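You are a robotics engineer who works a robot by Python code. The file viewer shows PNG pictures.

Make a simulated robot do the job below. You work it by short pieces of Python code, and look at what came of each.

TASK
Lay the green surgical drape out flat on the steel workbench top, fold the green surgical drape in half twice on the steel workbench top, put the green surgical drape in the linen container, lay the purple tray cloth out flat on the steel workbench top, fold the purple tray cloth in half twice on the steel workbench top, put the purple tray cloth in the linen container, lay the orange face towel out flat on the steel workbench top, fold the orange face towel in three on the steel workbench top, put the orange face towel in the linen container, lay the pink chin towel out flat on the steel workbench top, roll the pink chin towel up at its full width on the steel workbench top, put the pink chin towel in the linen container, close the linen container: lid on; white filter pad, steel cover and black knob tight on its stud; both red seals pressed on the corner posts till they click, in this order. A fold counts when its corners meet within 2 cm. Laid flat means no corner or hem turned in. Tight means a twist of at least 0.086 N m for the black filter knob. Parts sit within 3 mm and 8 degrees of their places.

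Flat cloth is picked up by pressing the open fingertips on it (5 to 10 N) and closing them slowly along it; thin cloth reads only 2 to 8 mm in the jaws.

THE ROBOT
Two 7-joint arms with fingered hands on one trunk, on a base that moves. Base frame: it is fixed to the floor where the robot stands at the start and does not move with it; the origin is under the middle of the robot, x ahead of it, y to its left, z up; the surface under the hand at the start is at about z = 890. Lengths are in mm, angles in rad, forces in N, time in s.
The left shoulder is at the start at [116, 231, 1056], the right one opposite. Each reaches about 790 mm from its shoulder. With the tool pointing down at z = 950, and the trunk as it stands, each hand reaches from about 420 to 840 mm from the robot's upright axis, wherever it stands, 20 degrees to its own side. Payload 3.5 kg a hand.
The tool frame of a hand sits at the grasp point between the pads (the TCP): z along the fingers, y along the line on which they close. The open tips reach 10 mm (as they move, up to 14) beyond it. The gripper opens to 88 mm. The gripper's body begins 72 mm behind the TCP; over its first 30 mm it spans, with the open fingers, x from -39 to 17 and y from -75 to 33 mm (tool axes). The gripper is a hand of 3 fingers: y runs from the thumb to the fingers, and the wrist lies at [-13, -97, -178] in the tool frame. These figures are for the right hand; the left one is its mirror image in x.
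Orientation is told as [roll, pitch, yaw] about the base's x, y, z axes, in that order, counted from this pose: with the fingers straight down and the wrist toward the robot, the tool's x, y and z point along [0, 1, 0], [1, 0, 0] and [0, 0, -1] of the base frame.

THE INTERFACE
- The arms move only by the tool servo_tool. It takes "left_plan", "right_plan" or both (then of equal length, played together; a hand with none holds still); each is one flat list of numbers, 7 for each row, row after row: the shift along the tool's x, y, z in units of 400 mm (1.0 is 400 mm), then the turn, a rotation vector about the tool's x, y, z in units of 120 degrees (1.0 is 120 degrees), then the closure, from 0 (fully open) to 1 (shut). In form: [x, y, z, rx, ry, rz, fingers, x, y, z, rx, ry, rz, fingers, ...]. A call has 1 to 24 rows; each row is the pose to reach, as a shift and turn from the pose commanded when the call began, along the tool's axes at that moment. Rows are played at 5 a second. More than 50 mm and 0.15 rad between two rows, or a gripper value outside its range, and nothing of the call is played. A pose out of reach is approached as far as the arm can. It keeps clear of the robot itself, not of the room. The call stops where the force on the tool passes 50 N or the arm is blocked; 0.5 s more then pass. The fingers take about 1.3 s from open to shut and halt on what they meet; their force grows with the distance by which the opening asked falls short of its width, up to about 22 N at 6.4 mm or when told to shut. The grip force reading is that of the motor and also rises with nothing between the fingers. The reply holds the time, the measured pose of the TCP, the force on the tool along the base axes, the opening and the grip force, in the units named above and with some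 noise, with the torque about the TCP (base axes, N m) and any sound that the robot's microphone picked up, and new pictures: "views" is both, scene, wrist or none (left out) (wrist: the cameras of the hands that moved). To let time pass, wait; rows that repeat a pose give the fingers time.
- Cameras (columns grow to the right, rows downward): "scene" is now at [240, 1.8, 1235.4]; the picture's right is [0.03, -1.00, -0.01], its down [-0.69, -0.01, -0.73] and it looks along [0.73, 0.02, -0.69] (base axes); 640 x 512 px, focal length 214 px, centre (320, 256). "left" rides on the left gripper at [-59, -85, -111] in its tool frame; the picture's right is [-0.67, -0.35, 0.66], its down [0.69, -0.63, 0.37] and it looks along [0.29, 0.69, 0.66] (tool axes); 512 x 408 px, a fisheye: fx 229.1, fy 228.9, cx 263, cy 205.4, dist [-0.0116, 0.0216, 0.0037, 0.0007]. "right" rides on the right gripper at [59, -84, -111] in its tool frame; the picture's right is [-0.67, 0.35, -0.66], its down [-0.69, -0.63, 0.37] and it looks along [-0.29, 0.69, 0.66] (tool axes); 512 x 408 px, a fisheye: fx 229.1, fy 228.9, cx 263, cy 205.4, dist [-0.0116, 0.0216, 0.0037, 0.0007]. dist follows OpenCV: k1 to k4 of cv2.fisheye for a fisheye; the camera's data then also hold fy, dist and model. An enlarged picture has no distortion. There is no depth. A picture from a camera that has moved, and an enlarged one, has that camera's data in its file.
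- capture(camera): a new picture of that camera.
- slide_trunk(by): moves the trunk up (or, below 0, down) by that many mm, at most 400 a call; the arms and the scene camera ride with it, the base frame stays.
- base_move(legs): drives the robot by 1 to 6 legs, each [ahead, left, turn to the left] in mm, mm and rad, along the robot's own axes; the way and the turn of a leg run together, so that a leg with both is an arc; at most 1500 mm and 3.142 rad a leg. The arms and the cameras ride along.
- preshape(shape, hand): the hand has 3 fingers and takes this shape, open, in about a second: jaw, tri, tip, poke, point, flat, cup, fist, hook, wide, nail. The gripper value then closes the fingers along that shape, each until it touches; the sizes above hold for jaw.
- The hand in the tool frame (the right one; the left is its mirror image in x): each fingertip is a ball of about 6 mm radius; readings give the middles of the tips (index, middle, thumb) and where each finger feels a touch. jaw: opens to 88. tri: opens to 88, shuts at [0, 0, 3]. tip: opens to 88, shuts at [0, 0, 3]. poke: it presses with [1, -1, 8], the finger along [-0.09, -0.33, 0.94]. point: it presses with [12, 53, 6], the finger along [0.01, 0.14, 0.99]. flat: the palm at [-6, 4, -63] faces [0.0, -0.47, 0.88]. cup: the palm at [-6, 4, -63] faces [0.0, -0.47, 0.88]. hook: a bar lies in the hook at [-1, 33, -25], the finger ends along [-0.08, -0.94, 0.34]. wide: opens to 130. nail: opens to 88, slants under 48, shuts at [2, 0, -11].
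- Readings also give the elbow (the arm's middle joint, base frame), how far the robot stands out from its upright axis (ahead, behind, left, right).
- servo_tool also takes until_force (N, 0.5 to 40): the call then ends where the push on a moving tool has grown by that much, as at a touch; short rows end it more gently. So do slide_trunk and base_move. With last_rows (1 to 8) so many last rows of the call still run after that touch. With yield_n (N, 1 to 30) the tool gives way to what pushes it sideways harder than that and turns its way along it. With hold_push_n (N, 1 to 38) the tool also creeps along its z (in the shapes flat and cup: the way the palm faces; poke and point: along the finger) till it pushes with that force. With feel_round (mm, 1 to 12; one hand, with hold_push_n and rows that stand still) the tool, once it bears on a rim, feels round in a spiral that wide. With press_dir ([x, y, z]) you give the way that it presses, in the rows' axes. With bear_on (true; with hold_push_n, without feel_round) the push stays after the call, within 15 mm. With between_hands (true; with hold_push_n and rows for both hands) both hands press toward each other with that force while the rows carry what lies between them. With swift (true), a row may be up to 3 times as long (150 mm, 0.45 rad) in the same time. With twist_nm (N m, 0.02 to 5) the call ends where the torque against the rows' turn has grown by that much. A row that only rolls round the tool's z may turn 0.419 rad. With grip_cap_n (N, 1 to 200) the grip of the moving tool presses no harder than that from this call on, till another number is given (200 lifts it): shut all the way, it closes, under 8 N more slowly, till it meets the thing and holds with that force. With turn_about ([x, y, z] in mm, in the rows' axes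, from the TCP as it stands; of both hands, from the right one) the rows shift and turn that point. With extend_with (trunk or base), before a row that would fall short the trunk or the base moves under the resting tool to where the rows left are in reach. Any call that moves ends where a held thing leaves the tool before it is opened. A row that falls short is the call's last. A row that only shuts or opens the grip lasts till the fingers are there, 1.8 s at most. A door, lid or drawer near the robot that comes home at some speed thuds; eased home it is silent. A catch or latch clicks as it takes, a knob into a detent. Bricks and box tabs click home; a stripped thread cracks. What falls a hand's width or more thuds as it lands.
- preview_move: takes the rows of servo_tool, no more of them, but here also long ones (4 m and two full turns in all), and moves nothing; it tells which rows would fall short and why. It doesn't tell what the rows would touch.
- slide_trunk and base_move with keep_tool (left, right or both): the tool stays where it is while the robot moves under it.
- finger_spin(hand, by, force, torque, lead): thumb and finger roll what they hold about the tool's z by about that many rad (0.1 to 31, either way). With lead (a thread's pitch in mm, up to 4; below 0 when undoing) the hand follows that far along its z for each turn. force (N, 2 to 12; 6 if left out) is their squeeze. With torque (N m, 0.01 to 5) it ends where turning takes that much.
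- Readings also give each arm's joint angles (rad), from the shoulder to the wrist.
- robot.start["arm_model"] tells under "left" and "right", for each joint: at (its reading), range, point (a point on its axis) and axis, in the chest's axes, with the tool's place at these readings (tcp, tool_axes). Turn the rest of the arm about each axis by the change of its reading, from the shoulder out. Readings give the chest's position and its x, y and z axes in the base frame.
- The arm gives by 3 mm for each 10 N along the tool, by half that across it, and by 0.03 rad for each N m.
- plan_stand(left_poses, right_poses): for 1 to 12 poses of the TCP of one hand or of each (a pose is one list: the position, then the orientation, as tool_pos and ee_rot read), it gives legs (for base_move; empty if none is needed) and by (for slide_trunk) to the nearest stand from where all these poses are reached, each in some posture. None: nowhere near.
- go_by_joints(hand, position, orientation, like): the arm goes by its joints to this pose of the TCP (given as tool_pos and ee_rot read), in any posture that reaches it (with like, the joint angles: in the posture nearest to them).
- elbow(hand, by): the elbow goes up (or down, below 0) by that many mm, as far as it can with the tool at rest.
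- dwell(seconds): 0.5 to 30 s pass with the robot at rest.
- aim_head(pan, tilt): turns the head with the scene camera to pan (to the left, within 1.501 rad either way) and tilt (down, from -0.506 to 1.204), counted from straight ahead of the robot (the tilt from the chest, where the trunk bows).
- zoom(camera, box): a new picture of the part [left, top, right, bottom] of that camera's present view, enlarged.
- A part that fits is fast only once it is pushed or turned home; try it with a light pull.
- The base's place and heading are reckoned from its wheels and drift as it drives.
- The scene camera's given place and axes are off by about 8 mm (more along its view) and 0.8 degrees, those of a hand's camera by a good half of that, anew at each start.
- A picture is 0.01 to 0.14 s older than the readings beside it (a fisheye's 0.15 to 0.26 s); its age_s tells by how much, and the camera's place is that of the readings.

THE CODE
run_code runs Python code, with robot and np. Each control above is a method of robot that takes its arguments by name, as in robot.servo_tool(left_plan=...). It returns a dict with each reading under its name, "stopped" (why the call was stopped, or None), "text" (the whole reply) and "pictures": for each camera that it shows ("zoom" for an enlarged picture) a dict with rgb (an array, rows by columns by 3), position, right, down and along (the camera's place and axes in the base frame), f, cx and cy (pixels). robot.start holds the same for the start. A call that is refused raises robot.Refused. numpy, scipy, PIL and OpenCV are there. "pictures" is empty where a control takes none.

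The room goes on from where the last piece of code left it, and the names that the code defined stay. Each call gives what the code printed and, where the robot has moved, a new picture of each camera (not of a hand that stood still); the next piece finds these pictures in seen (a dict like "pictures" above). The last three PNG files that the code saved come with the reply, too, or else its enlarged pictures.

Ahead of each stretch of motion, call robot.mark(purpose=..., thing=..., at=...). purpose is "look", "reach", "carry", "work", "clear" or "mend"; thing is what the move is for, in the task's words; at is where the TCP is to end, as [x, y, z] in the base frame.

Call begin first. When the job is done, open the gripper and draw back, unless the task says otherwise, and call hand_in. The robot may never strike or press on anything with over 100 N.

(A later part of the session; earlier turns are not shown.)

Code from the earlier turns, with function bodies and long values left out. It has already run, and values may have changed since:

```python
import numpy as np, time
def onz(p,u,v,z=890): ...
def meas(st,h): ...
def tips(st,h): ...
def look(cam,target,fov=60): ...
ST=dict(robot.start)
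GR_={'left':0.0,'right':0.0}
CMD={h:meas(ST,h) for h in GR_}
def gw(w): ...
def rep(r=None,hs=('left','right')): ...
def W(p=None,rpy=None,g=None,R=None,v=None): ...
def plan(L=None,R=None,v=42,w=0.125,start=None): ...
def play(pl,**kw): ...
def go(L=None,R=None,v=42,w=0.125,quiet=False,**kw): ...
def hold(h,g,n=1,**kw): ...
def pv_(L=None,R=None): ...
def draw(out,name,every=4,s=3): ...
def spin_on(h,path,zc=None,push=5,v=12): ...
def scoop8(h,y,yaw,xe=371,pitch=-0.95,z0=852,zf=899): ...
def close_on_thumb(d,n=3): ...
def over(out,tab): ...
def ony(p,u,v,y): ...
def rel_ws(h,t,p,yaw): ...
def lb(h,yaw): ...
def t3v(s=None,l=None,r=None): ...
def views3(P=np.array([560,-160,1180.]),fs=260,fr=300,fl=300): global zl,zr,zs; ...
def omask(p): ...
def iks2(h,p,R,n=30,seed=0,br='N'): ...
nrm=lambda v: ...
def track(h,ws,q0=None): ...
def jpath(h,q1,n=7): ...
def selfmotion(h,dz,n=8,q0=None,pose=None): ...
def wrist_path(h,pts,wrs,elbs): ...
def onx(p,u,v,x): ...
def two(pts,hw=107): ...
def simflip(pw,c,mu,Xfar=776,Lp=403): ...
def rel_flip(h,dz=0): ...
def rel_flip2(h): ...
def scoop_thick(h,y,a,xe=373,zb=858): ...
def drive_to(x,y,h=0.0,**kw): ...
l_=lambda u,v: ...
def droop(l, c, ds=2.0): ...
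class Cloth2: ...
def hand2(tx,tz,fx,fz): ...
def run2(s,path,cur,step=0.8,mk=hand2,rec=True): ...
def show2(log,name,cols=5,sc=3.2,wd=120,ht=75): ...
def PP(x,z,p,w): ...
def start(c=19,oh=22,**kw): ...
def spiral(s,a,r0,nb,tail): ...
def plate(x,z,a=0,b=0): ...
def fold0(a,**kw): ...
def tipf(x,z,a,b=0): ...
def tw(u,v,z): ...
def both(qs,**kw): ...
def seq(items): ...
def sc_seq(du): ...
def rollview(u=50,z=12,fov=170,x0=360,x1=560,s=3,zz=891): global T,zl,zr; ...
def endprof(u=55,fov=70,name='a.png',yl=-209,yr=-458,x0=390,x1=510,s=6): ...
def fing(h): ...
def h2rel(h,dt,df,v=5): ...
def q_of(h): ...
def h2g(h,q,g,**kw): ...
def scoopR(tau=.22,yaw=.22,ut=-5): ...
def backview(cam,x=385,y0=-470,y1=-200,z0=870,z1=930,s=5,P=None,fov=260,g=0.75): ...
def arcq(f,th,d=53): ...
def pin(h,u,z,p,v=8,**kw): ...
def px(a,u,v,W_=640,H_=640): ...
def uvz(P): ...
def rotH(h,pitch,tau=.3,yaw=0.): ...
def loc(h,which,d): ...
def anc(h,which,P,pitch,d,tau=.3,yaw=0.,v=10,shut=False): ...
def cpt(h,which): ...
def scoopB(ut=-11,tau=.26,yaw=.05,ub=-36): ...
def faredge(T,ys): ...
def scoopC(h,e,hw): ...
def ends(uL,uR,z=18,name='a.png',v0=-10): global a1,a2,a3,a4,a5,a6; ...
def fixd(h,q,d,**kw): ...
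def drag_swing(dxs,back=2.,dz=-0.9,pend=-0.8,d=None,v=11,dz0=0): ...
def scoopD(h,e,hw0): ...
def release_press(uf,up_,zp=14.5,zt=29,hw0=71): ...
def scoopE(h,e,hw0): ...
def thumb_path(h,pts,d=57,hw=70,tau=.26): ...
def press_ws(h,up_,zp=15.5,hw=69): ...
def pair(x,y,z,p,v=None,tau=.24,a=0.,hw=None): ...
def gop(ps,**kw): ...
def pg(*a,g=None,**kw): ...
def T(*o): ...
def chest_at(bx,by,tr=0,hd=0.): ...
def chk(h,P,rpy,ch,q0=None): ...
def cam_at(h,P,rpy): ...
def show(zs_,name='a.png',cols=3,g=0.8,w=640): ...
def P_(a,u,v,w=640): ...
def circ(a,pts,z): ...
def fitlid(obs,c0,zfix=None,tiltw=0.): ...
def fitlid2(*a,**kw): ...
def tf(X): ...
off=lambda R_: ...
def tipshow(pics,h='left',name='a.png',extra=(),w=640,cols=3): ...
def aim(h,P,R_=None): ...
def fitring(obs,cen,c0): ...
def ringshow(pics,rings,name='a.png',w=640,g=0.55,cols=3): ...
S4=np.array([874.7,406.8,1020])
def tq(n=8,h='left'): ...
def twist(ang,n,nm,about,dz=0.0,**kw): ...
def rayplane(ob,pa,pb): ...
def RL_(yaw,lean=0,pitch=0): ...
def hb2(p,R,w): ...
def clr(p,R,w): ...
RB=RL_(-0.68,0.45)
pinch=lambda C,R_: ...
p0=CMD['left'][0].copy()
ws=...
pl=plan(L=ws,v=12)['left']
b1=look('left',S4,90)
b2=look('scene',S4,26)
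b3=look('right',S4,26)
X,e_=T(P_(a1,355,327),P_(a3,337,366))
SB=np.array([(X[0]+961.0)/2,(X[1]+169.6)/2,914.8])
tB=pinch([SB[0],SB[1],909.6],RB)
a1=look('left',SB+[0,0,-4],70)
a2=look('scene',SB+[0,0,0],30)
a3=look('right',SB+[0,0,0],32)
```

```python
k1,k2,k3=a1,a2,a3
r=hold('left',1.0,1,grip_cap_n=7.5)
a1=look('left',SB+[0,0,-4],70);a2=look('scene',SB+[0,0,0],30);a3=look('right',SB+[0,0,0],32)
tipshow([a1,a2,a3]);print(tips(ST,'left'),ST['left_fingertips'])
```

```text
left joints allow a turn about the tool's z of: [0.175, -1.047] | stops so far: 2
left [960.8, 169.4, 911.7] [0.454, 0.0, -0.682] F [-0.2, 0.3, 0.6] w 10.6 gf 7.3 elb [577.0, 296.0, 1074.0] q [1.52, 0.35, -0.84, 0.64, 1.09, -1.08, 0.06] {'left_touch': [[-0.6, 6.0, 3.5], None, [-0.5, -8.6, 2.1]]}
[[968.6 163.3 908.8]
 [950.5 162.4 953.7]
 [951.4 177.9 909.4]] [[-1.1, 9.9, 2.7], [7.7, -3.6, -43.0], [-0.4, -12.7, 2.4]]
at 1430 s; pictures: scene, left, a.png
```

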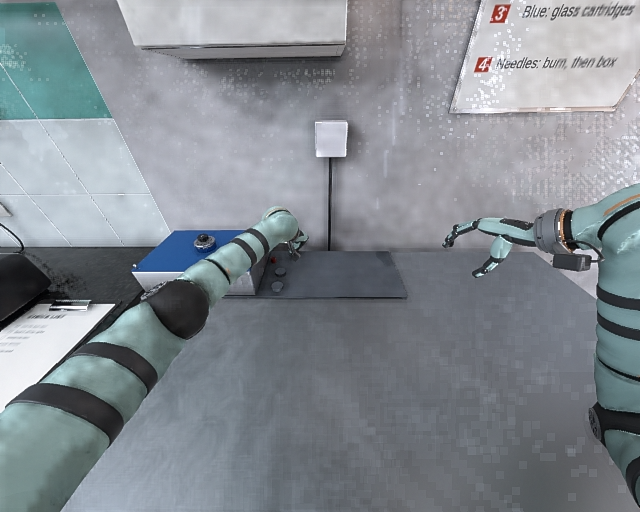

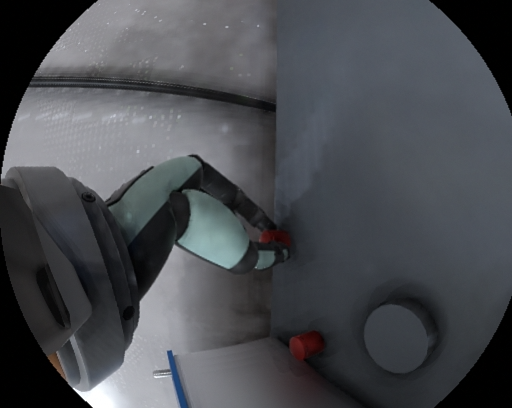

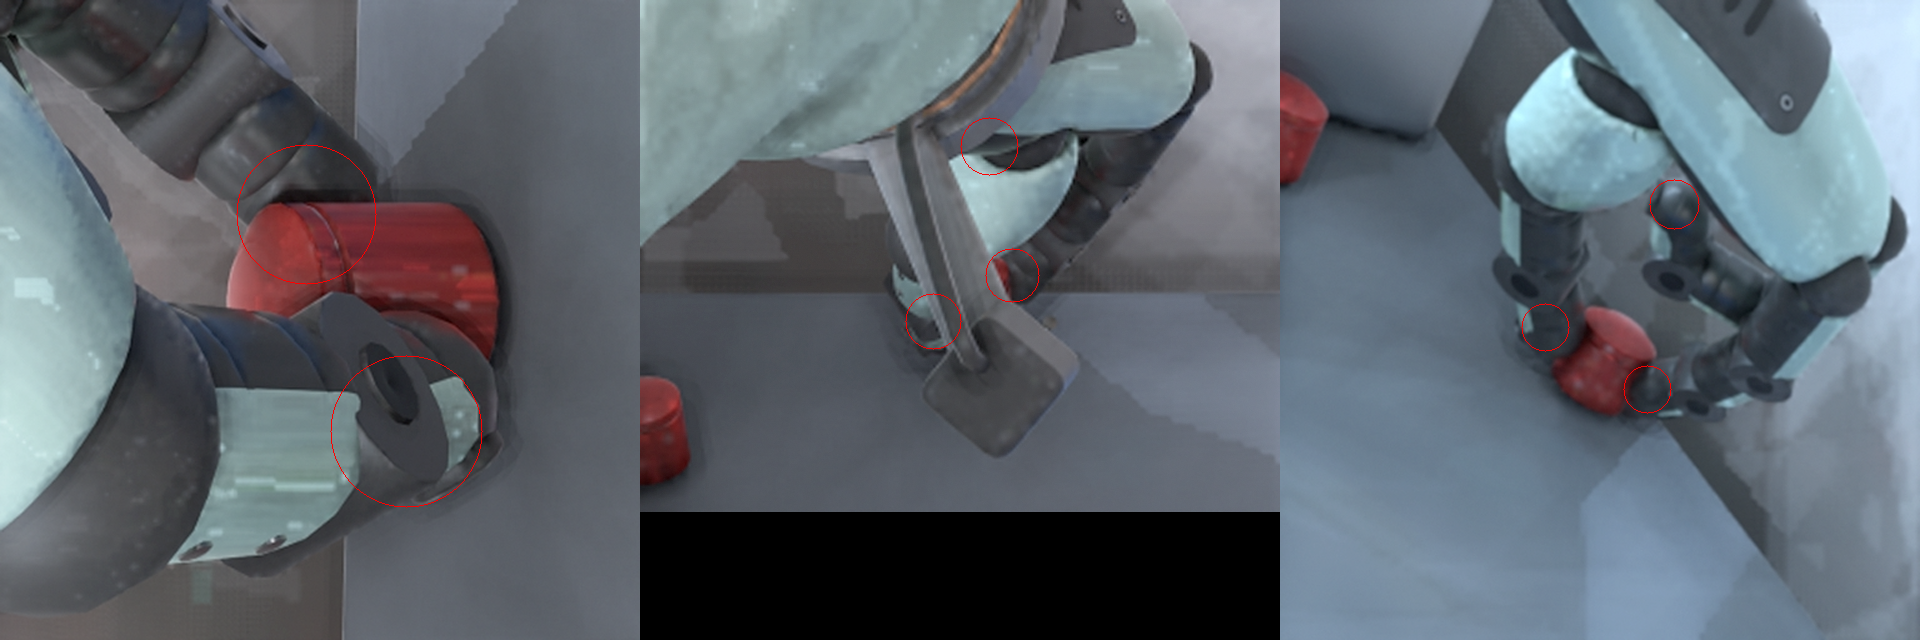

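```python
f1=look('left',[962,263,994],50);f3=look('right',[962,263,994],20)
pL,RLm=meas(ST,'left');SEALc=np.array([-0.6,-1.3,2.8])
robot.mark(purpose='carry',thing='red seal',at=[962,262,1000])
FRq=np.array([962.0,263.0]);tF=np.array([*FRq,1018])-RB@SEALc
p0=CMD['left'][0].copy()
ws=[W(p0+[0,0,14],v=12),W(p0+[-1,10,90],v=28),W([tF[0],tF[1]-25,1028],v=22),W(tF,v=14)]
print(pv_(L=ws),track('left',ws)[-1])
r=go(L=ws,v=30)
F3=np.array([962,263,1004.])
a1=look('left',F3,70);a2=look('scene',F3,26);a3=look('right',F3,26)
show([a1,a2,a3,f1,f3],g=0.7);print(tips(ST,'left'),ST['left_fingertips'])
```

```text
(True, 10, 'every row is in reach') ([1.58, 0.56, -0.68, 0.72, 1.27, -1.31, -0.07], np.float64(0.0), [578.0, 351.0, 1118.0])
left joints allow a turn about the tool's z of: [0.175, -1.571] | stops so far: 2
left [962.4, 262.8, 1021.6] [0.454, 0.0, -0.682] F [0.1, -0.3, 0.4] w 10.1 gf 7.5 elb [578.0, 361.0, 1122.0] q [1.58, 0.59, -0.73, 0.77, 1.3, -1.31, -0.03] {'left_touch': [[-0.4, 7.3, 2.2], None, [-0.4, -7.9, 3.3]]}
[[ 970.2  256.7 1018.7]
 [ 951.3  252.3 1068.8]
 [ 953.1  271.3 1019. ]] [[-1.1, 9.9, 2.7], [7.1, -2.0, -49.0], [-0.5, -12.6, 2.7]]
at 1433 s; pictures: scene, left, a.png
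```

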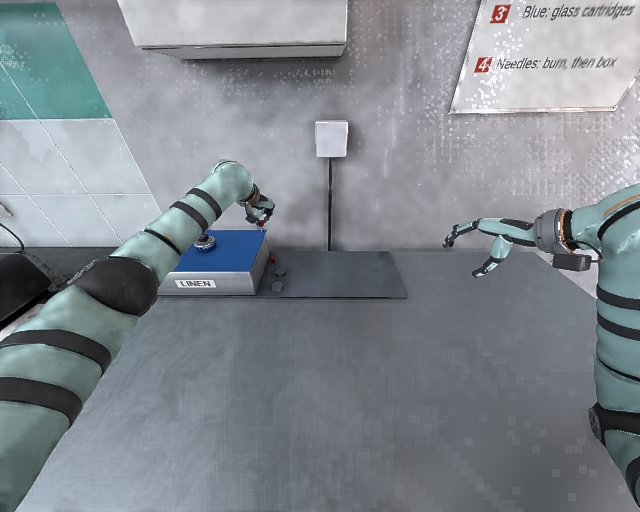

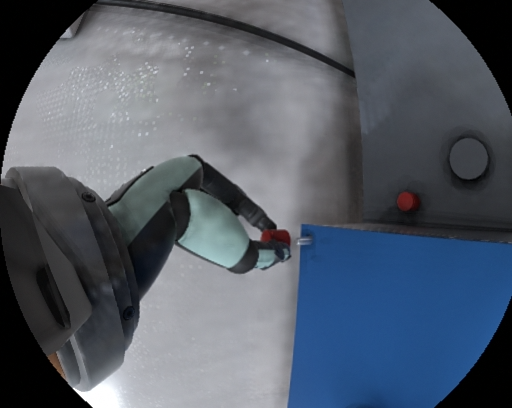

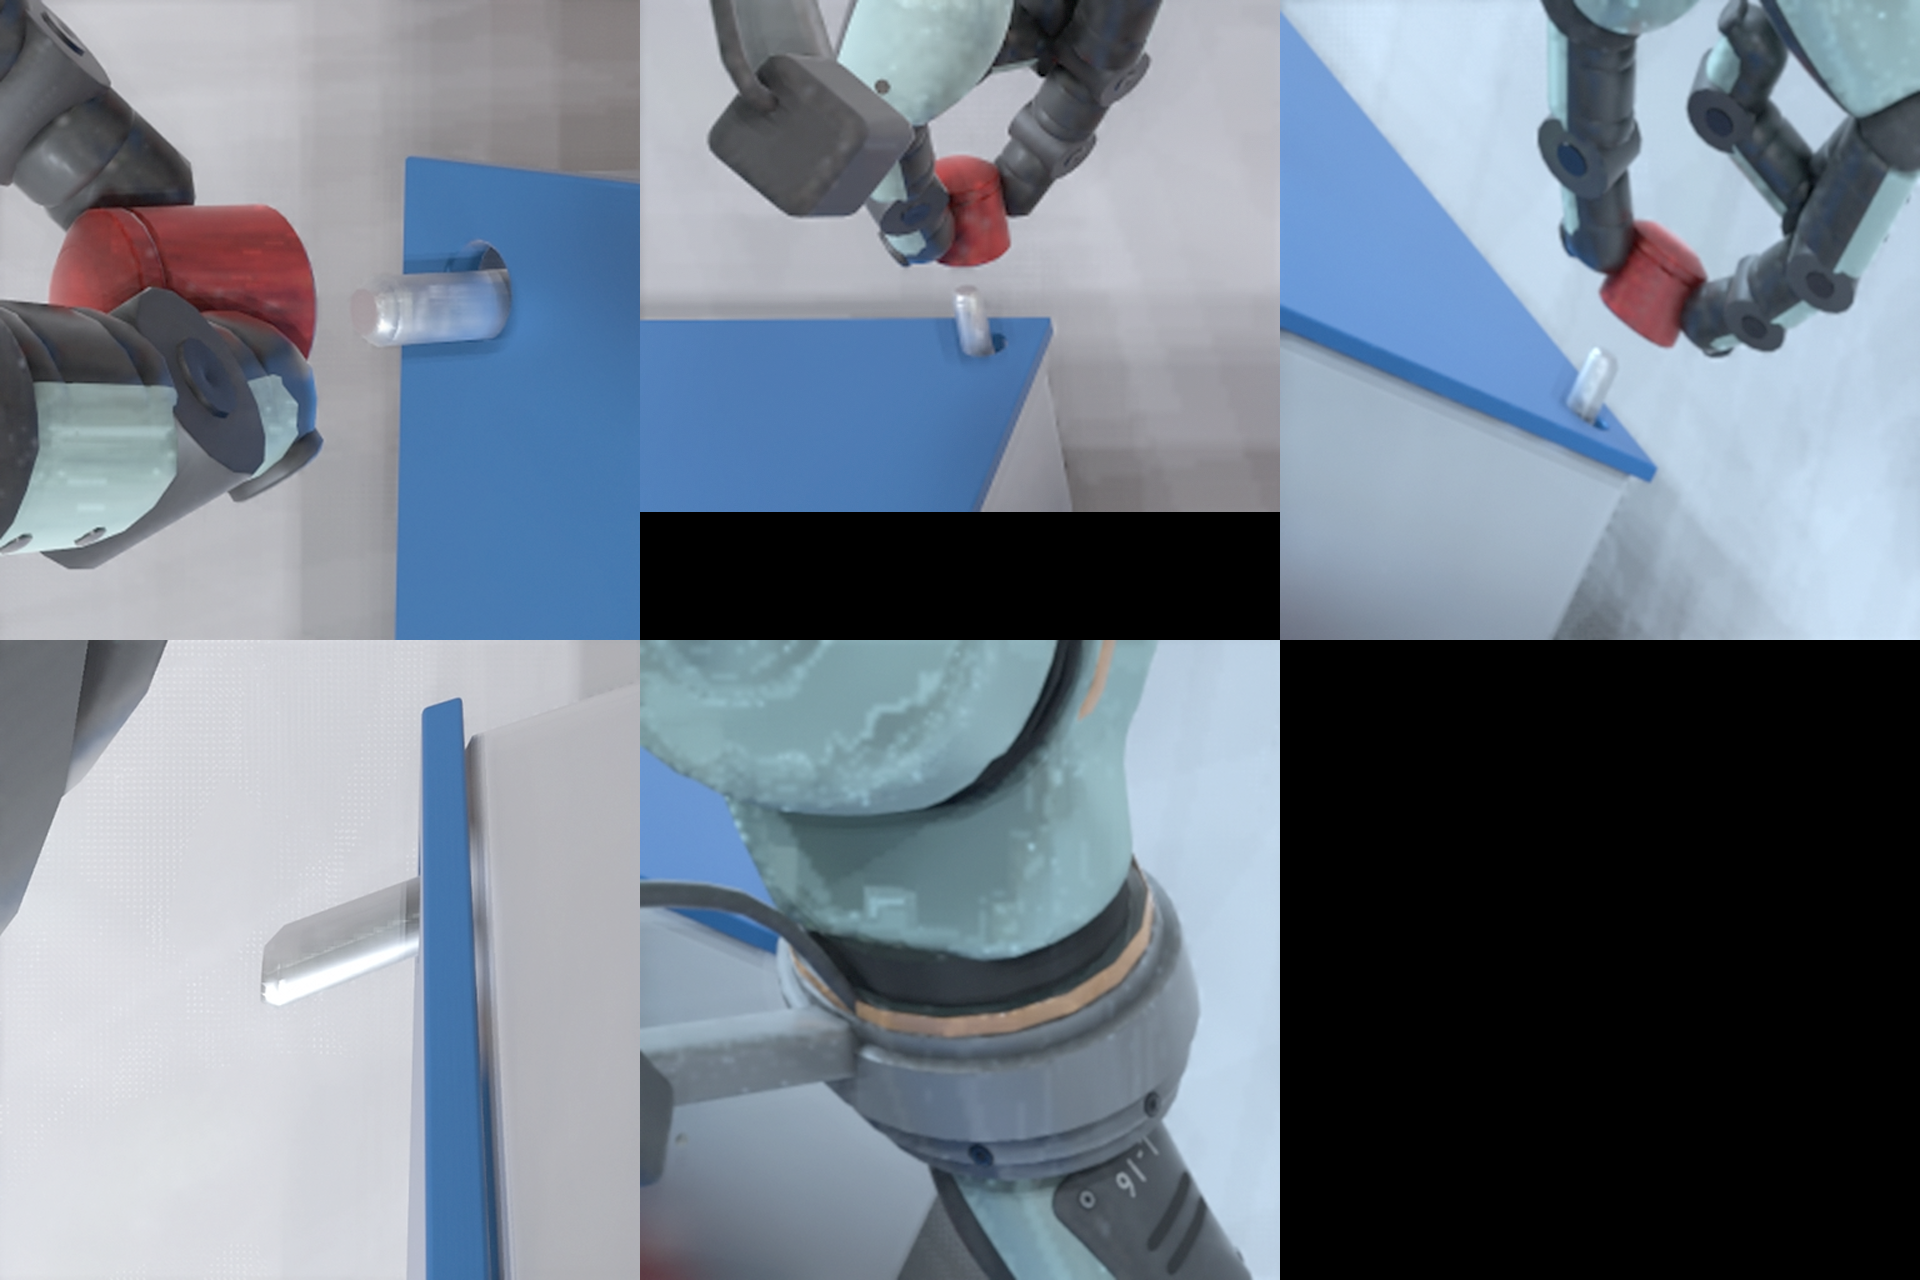

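```python
Pt,e_=T(P_(a1,365,313),P_(a2,325,291),P_(a3,322,353));print('post top',Pt,e_,T(P_(a2,325,291),P_(a3,322,353)),T(P_(a1,365,313),P_(a3,322,353)))
print('post base',T(P_(a1,490,305),P_(a2,336,349),P_(a3,302,412)))
Sb,e_=T(P_(a2,337,250),P_(a3,359,321));St,e2=T(P_(a2,328,171),P_(a3,390,251));print('seal bottom',Sb,e_,'top',St,e2)
ringshow([a1,a2,a3],[(Sb,8,(0,255,0)),([Sb[0],Sb[1],Sb[2]+15.3],8,(255,255,0)),(Pt,2,(255,0,255)),([Pt[0],Pt[1],Sb[2]],8,(0,255,255))],w=900,cols=2,g=0.7)
```

```text
post top [ 958.9  263.8 1001.2] [0.9, 1.1, 0.7] (array([ 960.5,  265.3, 1000.7]), [0.5, 0.5]) (array([ 958.5,  262.8, 1001.6]), [0.4, 0.4])
post base (array([959.7, 263.9, 988. ]), [1.2, 1.4, 1.6])
seal bottom [ 961.2  261.3 1010.3] [1.4, 1.4] top [ 960.6  260.1 1026.6] [0.3, 0.3]
at 1433 s; pictures: a.png
```

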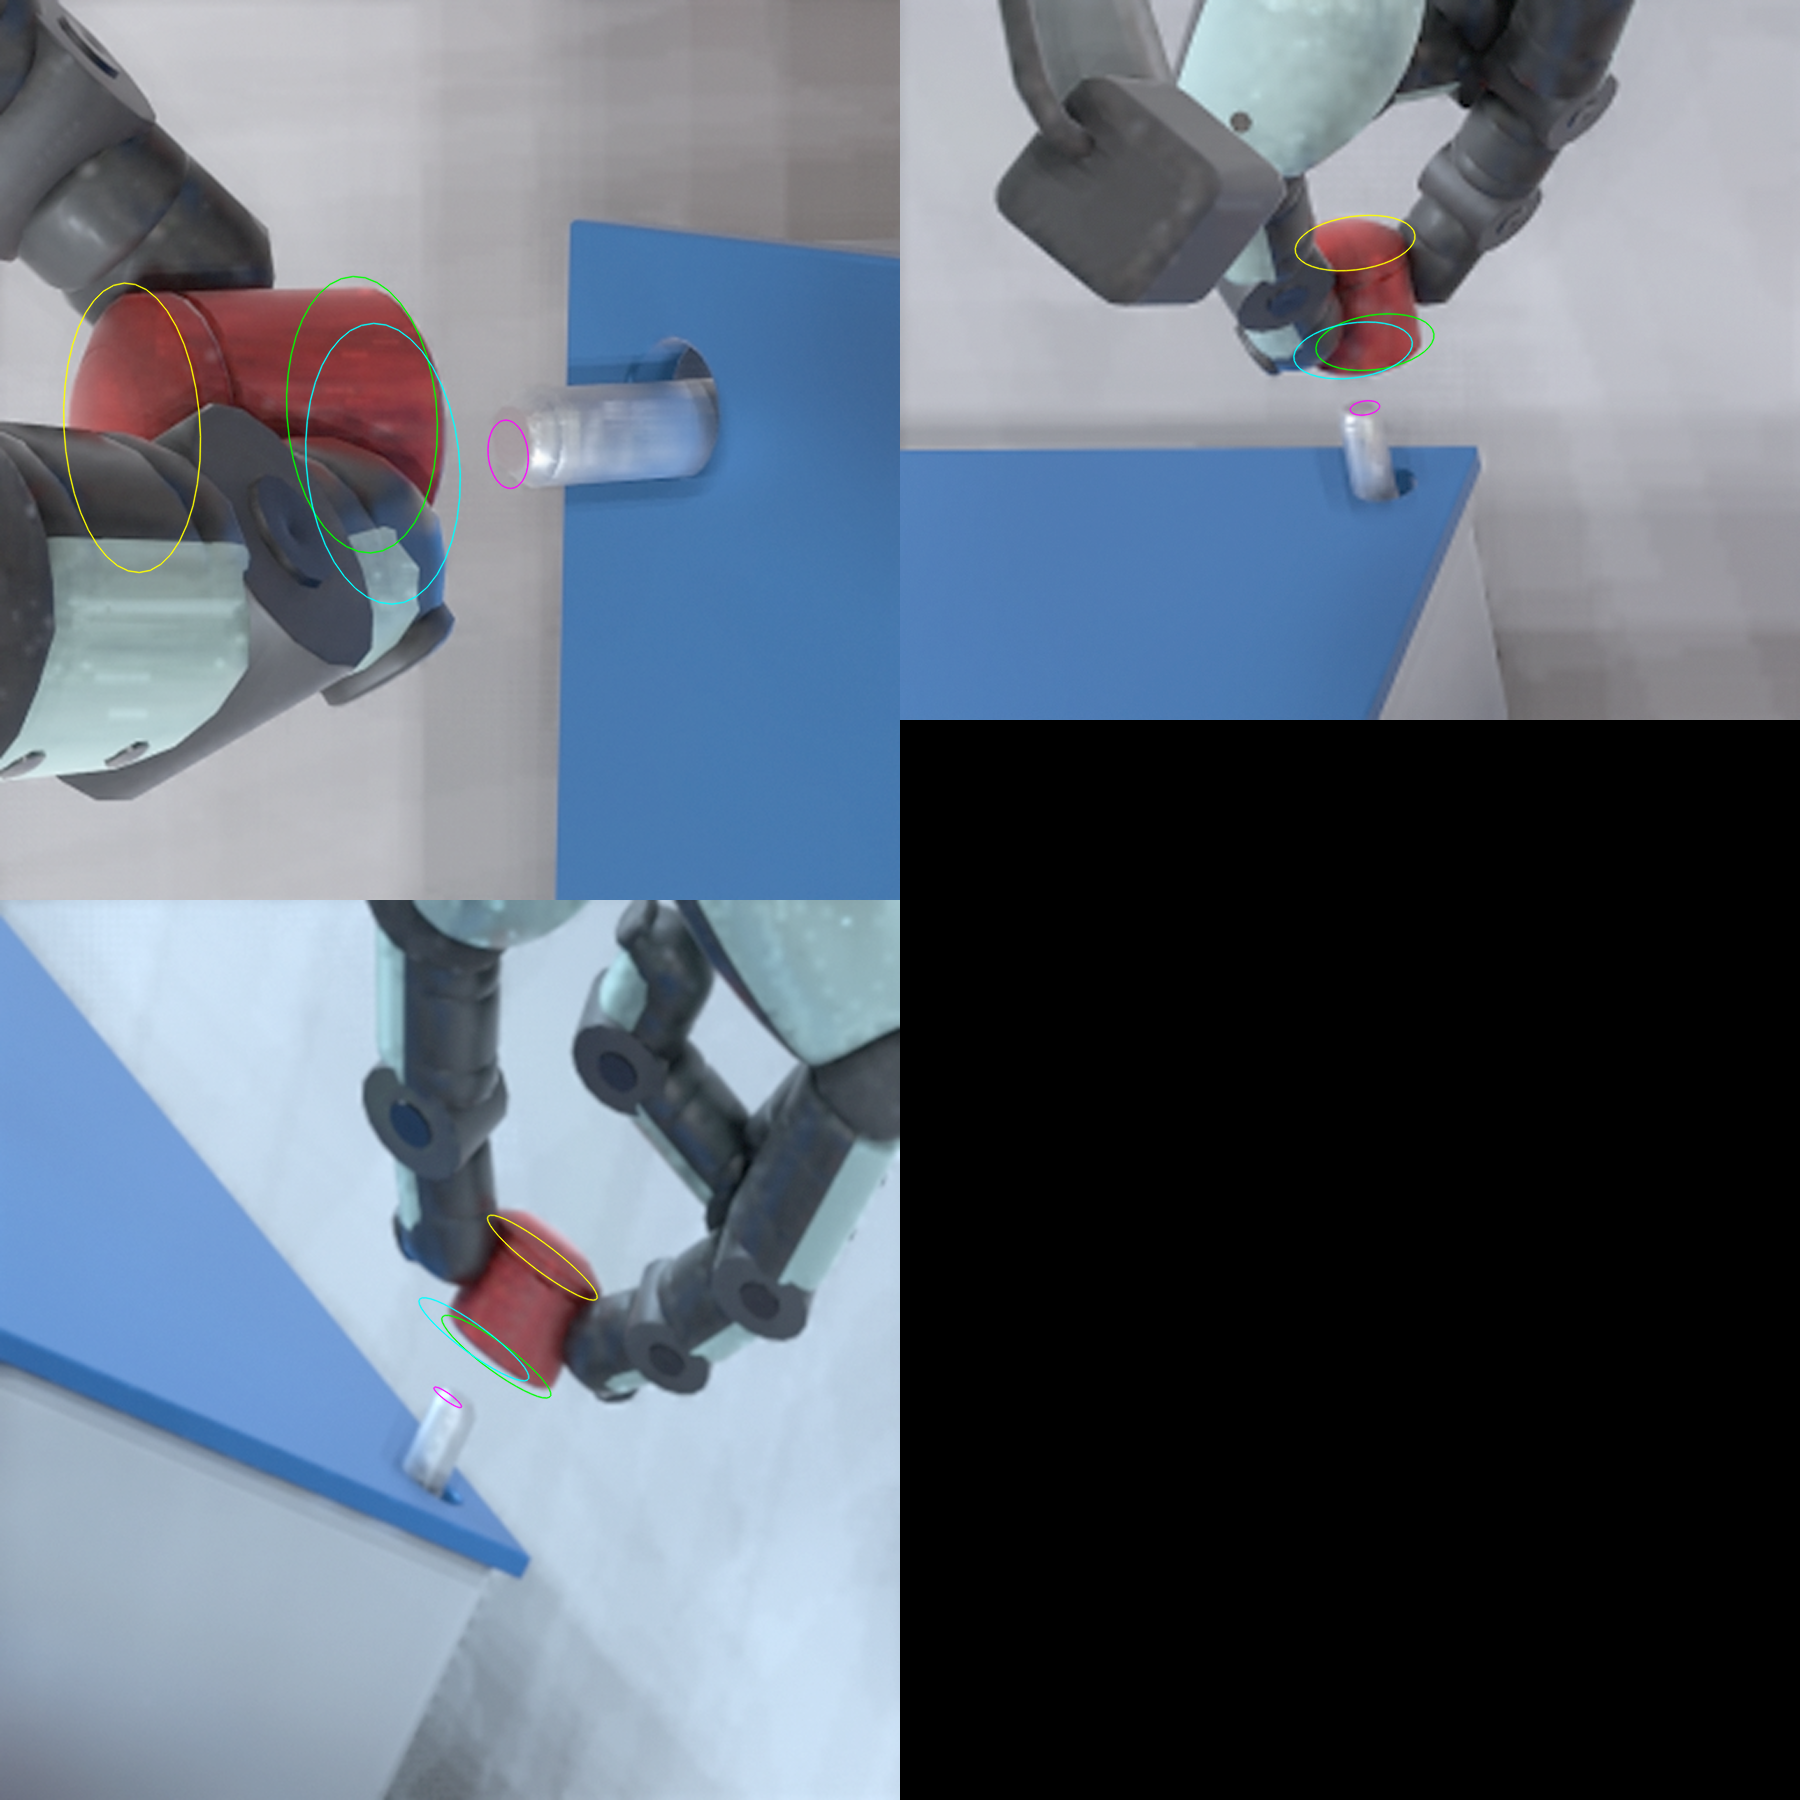

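```python
c0=CMD['left'][0].copy()
r=go(L=[W(c0+[-3.3,1.8,-6],R=RB)],v=3,grip_cap_n=16)
a1=look('left',F3,60);a2=look('scene',F3,20);a3=look('right',F3,20)
show([a1,a2,a3],g=0.7);print(tips(ST,'left'),ST['left_fingertips'])
```

```text
left joints allow a turn about the tool's z of: [0.349, -1.571] | stops so far: 2
left [958.4, 262.5, 1015.4] [0.454, 0.0, -0.682] F [-1.0, 0.6, 0.1] w 8.8 gf 16.2 elb [573.0, 367.0, 1116.0] q [1.56, 0.61, -0.73, 0.83, 1.3, -1.32, -0.01] {'left_touch': [[-0.9, 6.4, 3.3], None, [-1.2, -6.9, 2.2]]}
[[ 967.   257.2 1011.8]
 [ 947.3  252.  1062.6]
 [ 949.3  269.7 1013.1]] [[-0.4, 10.0, 3.8], [7.1, -2.0, -49.0], [-1.1, -11.6, 2.0]]
at 1434 s; pictures: scene, left, a.png
```

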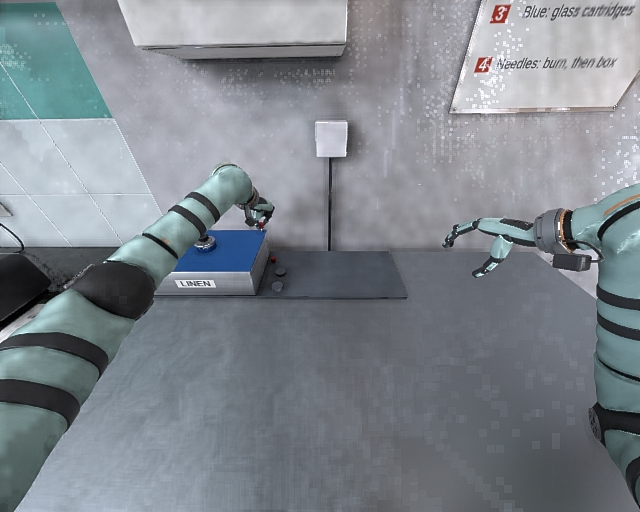

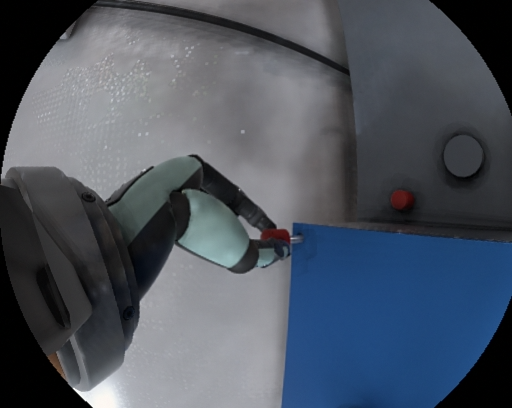

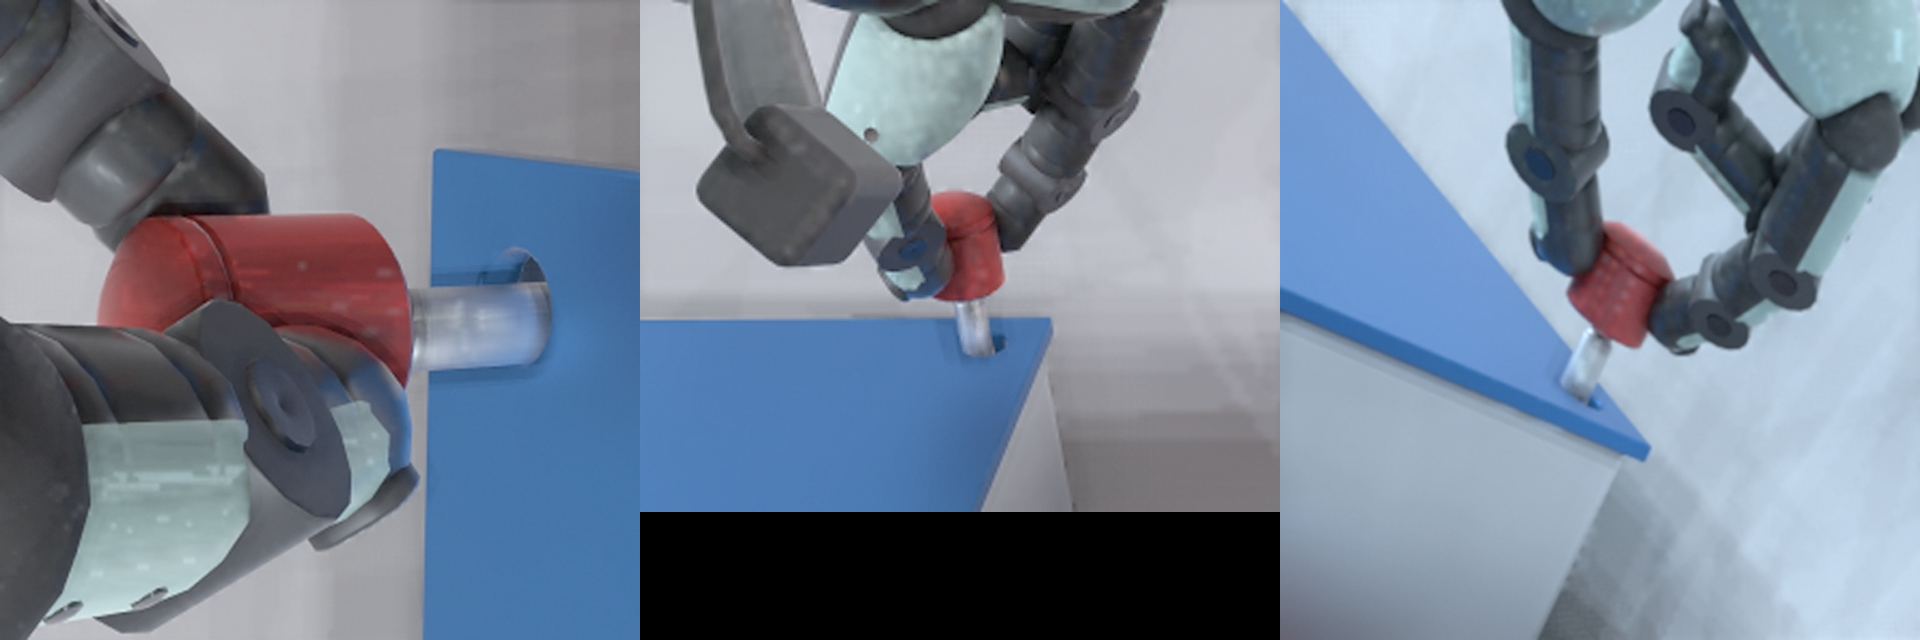

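```python
robot.mark(purpose='work',thing='red seal',at=[958,263,999])
c0=CMD['left'][0].copy()
r=go(L=[W(c0+[0,0.8,-2],R=RB),W(c0+[0,0.9,-17],R=RB)],v=2,until_force=5)
F4=np.array([960,263,996.])
a1=look('left',F4,60);a2=look('scene',F4,20);a3=look('right',F4,20)
show([a1,a2,a3],g=0.7);print(tips(ST,'left'),ST['left_fingertips'])
```

```text
left joints allow a turn about the tool's z of: [0.349, -1.571] | stops so far: 2 | stopped in row 10 (left hand): the force on the tool changed by as much as was asked; the commanded pose now lies on the row's line, as far along as the tool got
left [959.4, 263.2, 1000.8] [0.454, -0.001, -0.682] F [1.6, -0.9, 2.8] w 8.5 gf 16.6 elb [574.0, 367.0, 1102.0] q [1.53, 0.6, -0.73, 0.84, 1.28, -1.29, -0.01] {'left_touch': [[-1.6, 8.0, 3.3], None, [0.1, -6.7, 2.2]]}
[[ 968.   257.9  997.2]
 [ 948.3  252.8 1047.9]
 [ 951.3  271.   998.7]] [[-0.4, 10.0, 3.8], [7.1, -2.0, -49.0], [0.0, -11.2, 2.3]]
at 1437 s; pictures: scene, left, a.png
```

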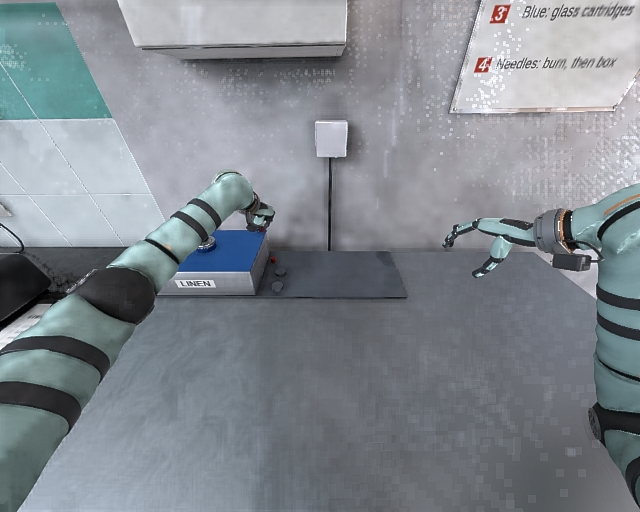

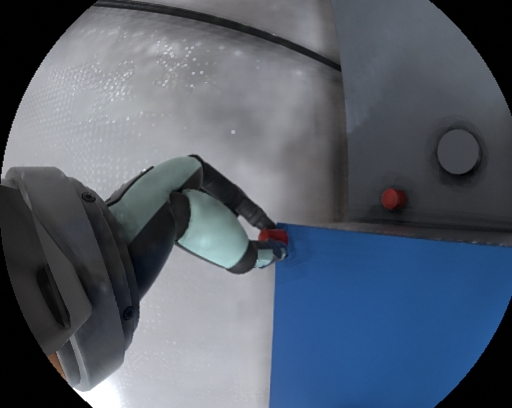

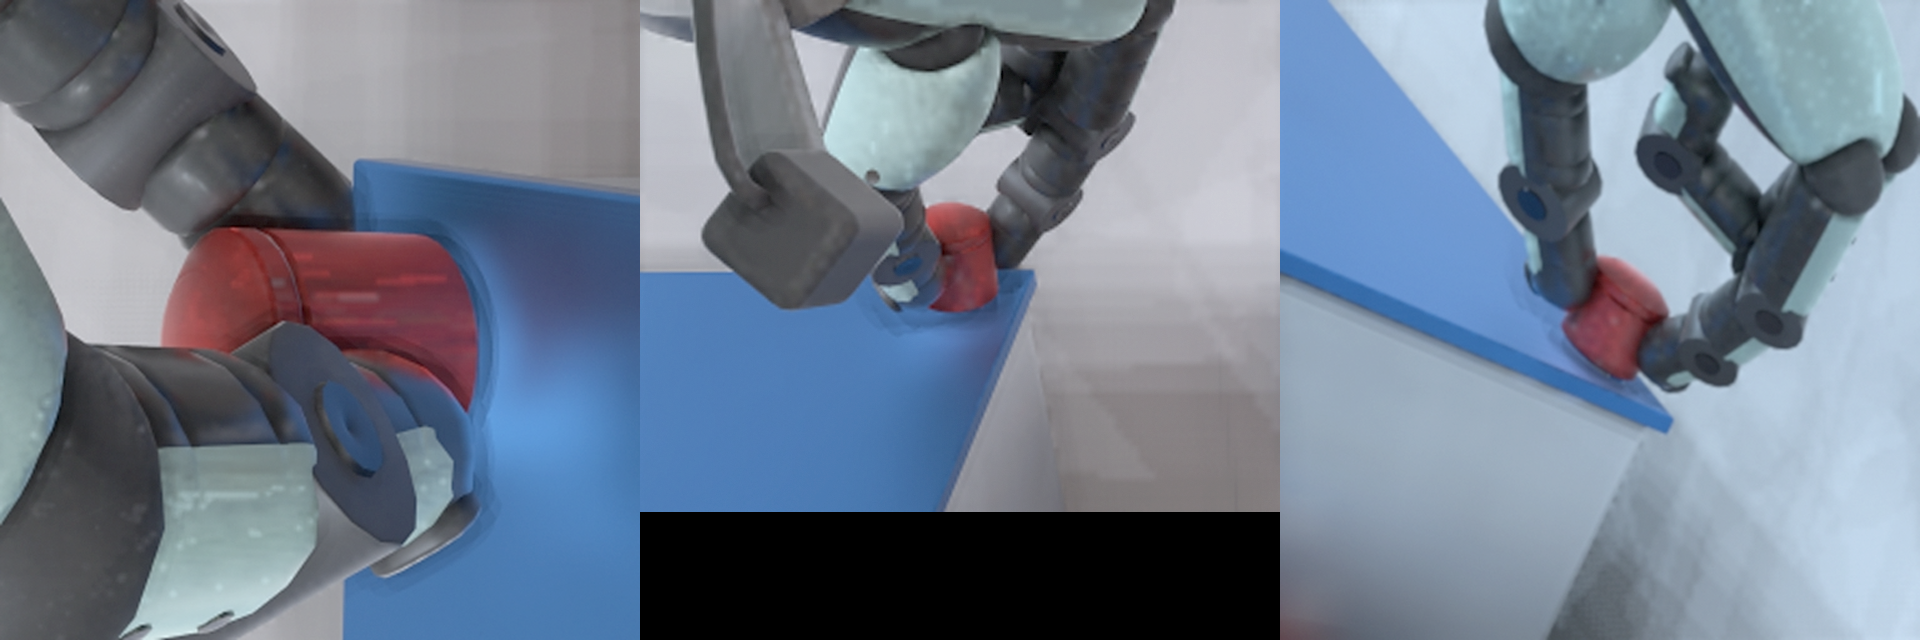

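```python
c0=CMD['left'][0].copy()
pl={'left':[(c0+[0.3,0,-0.8*i],RB,1.0) for i in range(1,13)]}
r=play(pl,until_force=15,grip_cap_n=200);rep(r,['left']);print([l for l in r['text'].split('\n') if not l.startswith(('right_',))])
a1=look('left',F4,60);a2=look('scene',F4,20);a3=look('right',F4,20)
show([a1,a2,a3],g=0.7)
```

```text
left joints allow a turn about the tool's z of: [0.349, -1.571] | heard: snap | stops so far: 2
left [958.3, 263.5, 998.0] [0.45, -0.003, -0.68] F [1.9, 0.0, 14.5] w 7.7 gf 21.5 elb [575.0, 366.0, 1102.0] q [1.52, 0.6, -0.73, 0.82, 1.28, -1.28, -0.02] {'left_touch': [[-1.2, 7.9, 3.8], None, [0.3, -7.1, 2.6]]}
['clock: 1439.4', 'left_tool_pos: [958.3, 263.5, 998.0]', 'left_ee_rot: [0.45, -0.003, -0.68]', 'left_force: [1.9, 0.0, 14.5]', 'left_torque: [-0.04, -0.08, 0.05]', 'left_grip_width: 7.7', 'left_grasp_force: 21.5', 'left_shape: tip', 'left_fingertips: [[0.7, 9.7, 3.2], [7.1, -2.0, -49.0], [0.6, -10.9, 1.7]]', 'left_touch: [[-1.2, 7.9, 3.8], -, [0.3, -7.1, 2.6]]', 'left_joint angles: [1.525, 0.595, -0.733, 0.817, 1.278, -1.276, -0.021]', 'left_elbow: [574.8, 366.0, 1102.3]', "left joints allow a turn about the tool's z of: [0.349, -1.571]", 'trunk travel left (down, up): [-197.0, 257.0]', 'robot x, y, heading: [196.8, 70.7, -0.001]', 'stands out: [789.0, 265.0, 373.0, 497.0]', 'chest position: [219.1, 67.6, 1119.4]', 'chest axes: [[0.9843, 0.002, -0.1765], [-0.0018, 1.0, 0.0012], [0.1766, -0.0009, 0.9843]]', 'head pan, tilt: [0.024, 0.473]', 'heard: snap', 'stops so far: 2']
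at 1439 s; pictures: scene, a.png
```

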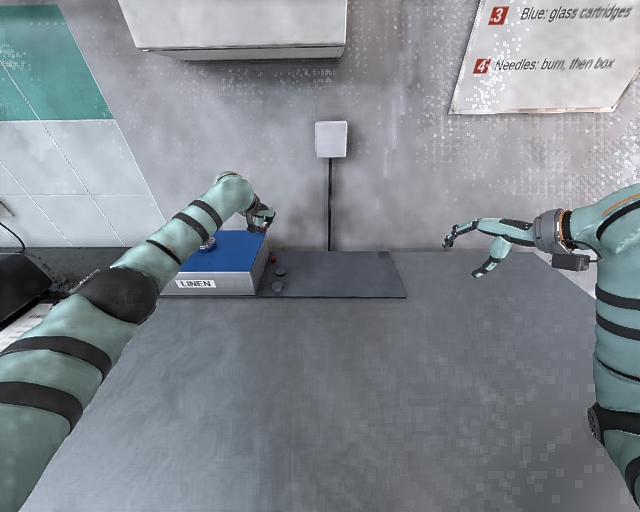

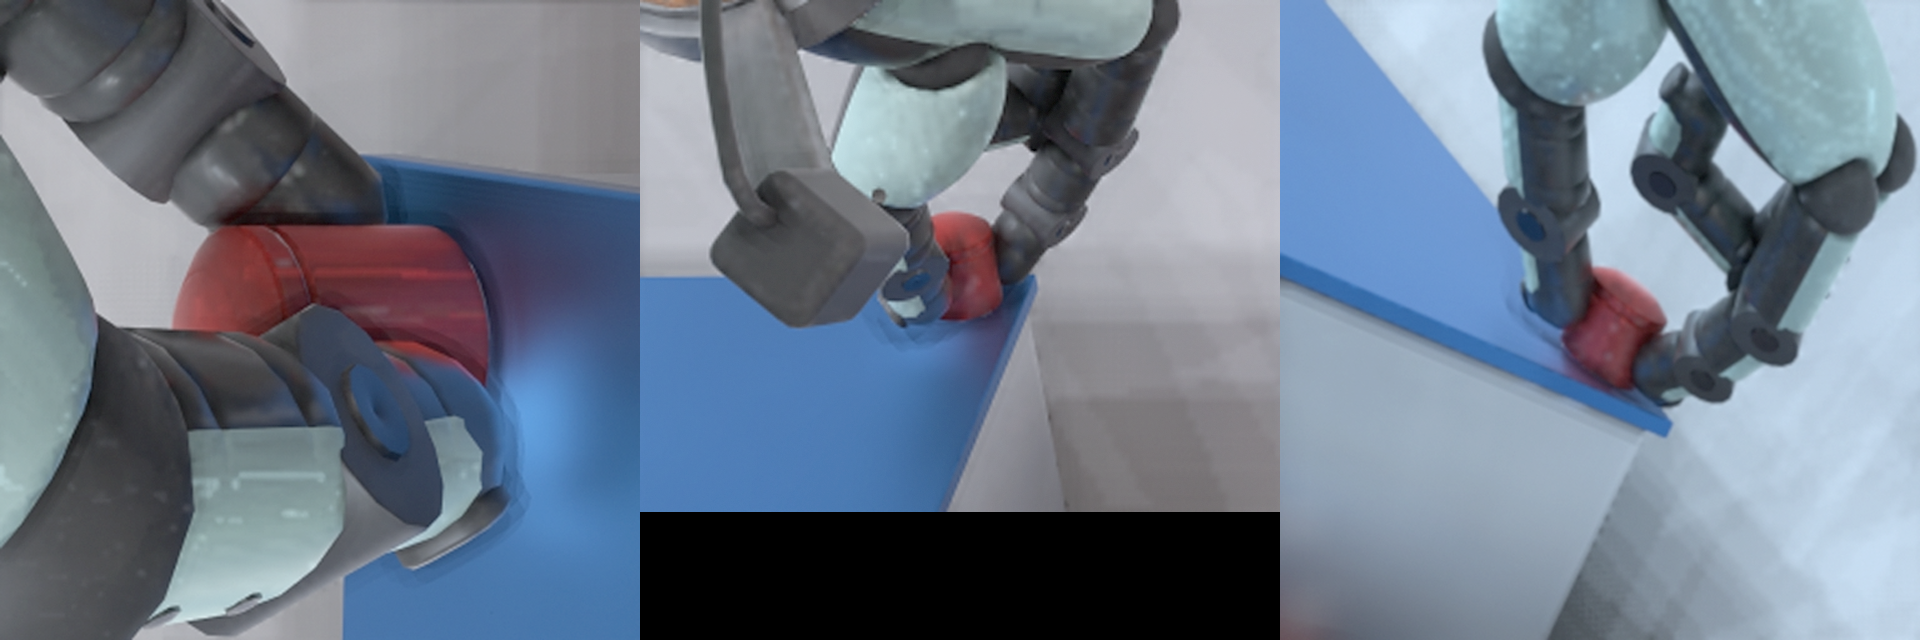

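```python
c1=CMD['left'][0].copy();R1=CMD['left'][1]
pl={'left':[(c1+[0,0,dz],R1,1.0) for dz in (3,6,8,9.5,10.5,11.3,11.3,11.3)]}
r=play(pl);rep(r,['left']);print(r.get('left_mean force'))
a1=look('left',F4,60);a2=look('scene',F4,20);a3=look('right',F4,20)
show([a1,a2,a3],g=0.7)
```

```text
left joints allow a turn about the tool's z of: [0.349, -1.571] | stops so far: 2
left [959.3, 264.7, 1000.0] [0.447, 0.005, -0.684] F [0.6, -0.2, -3.0] w 7.8 gf 21.8 elb [573.0, 368.0, 1106.0] q [1.53, 0.6, -0.73, 0.82, 1.29, -1.3, -0.02] {'left_touch': [[-1.5, 7.3, 3.0], None, [-2.6, -6.8, 2.5]]}
[0.68, -1.23, -3.82]
at 1441 s; pictures: scene, left, a.png
```

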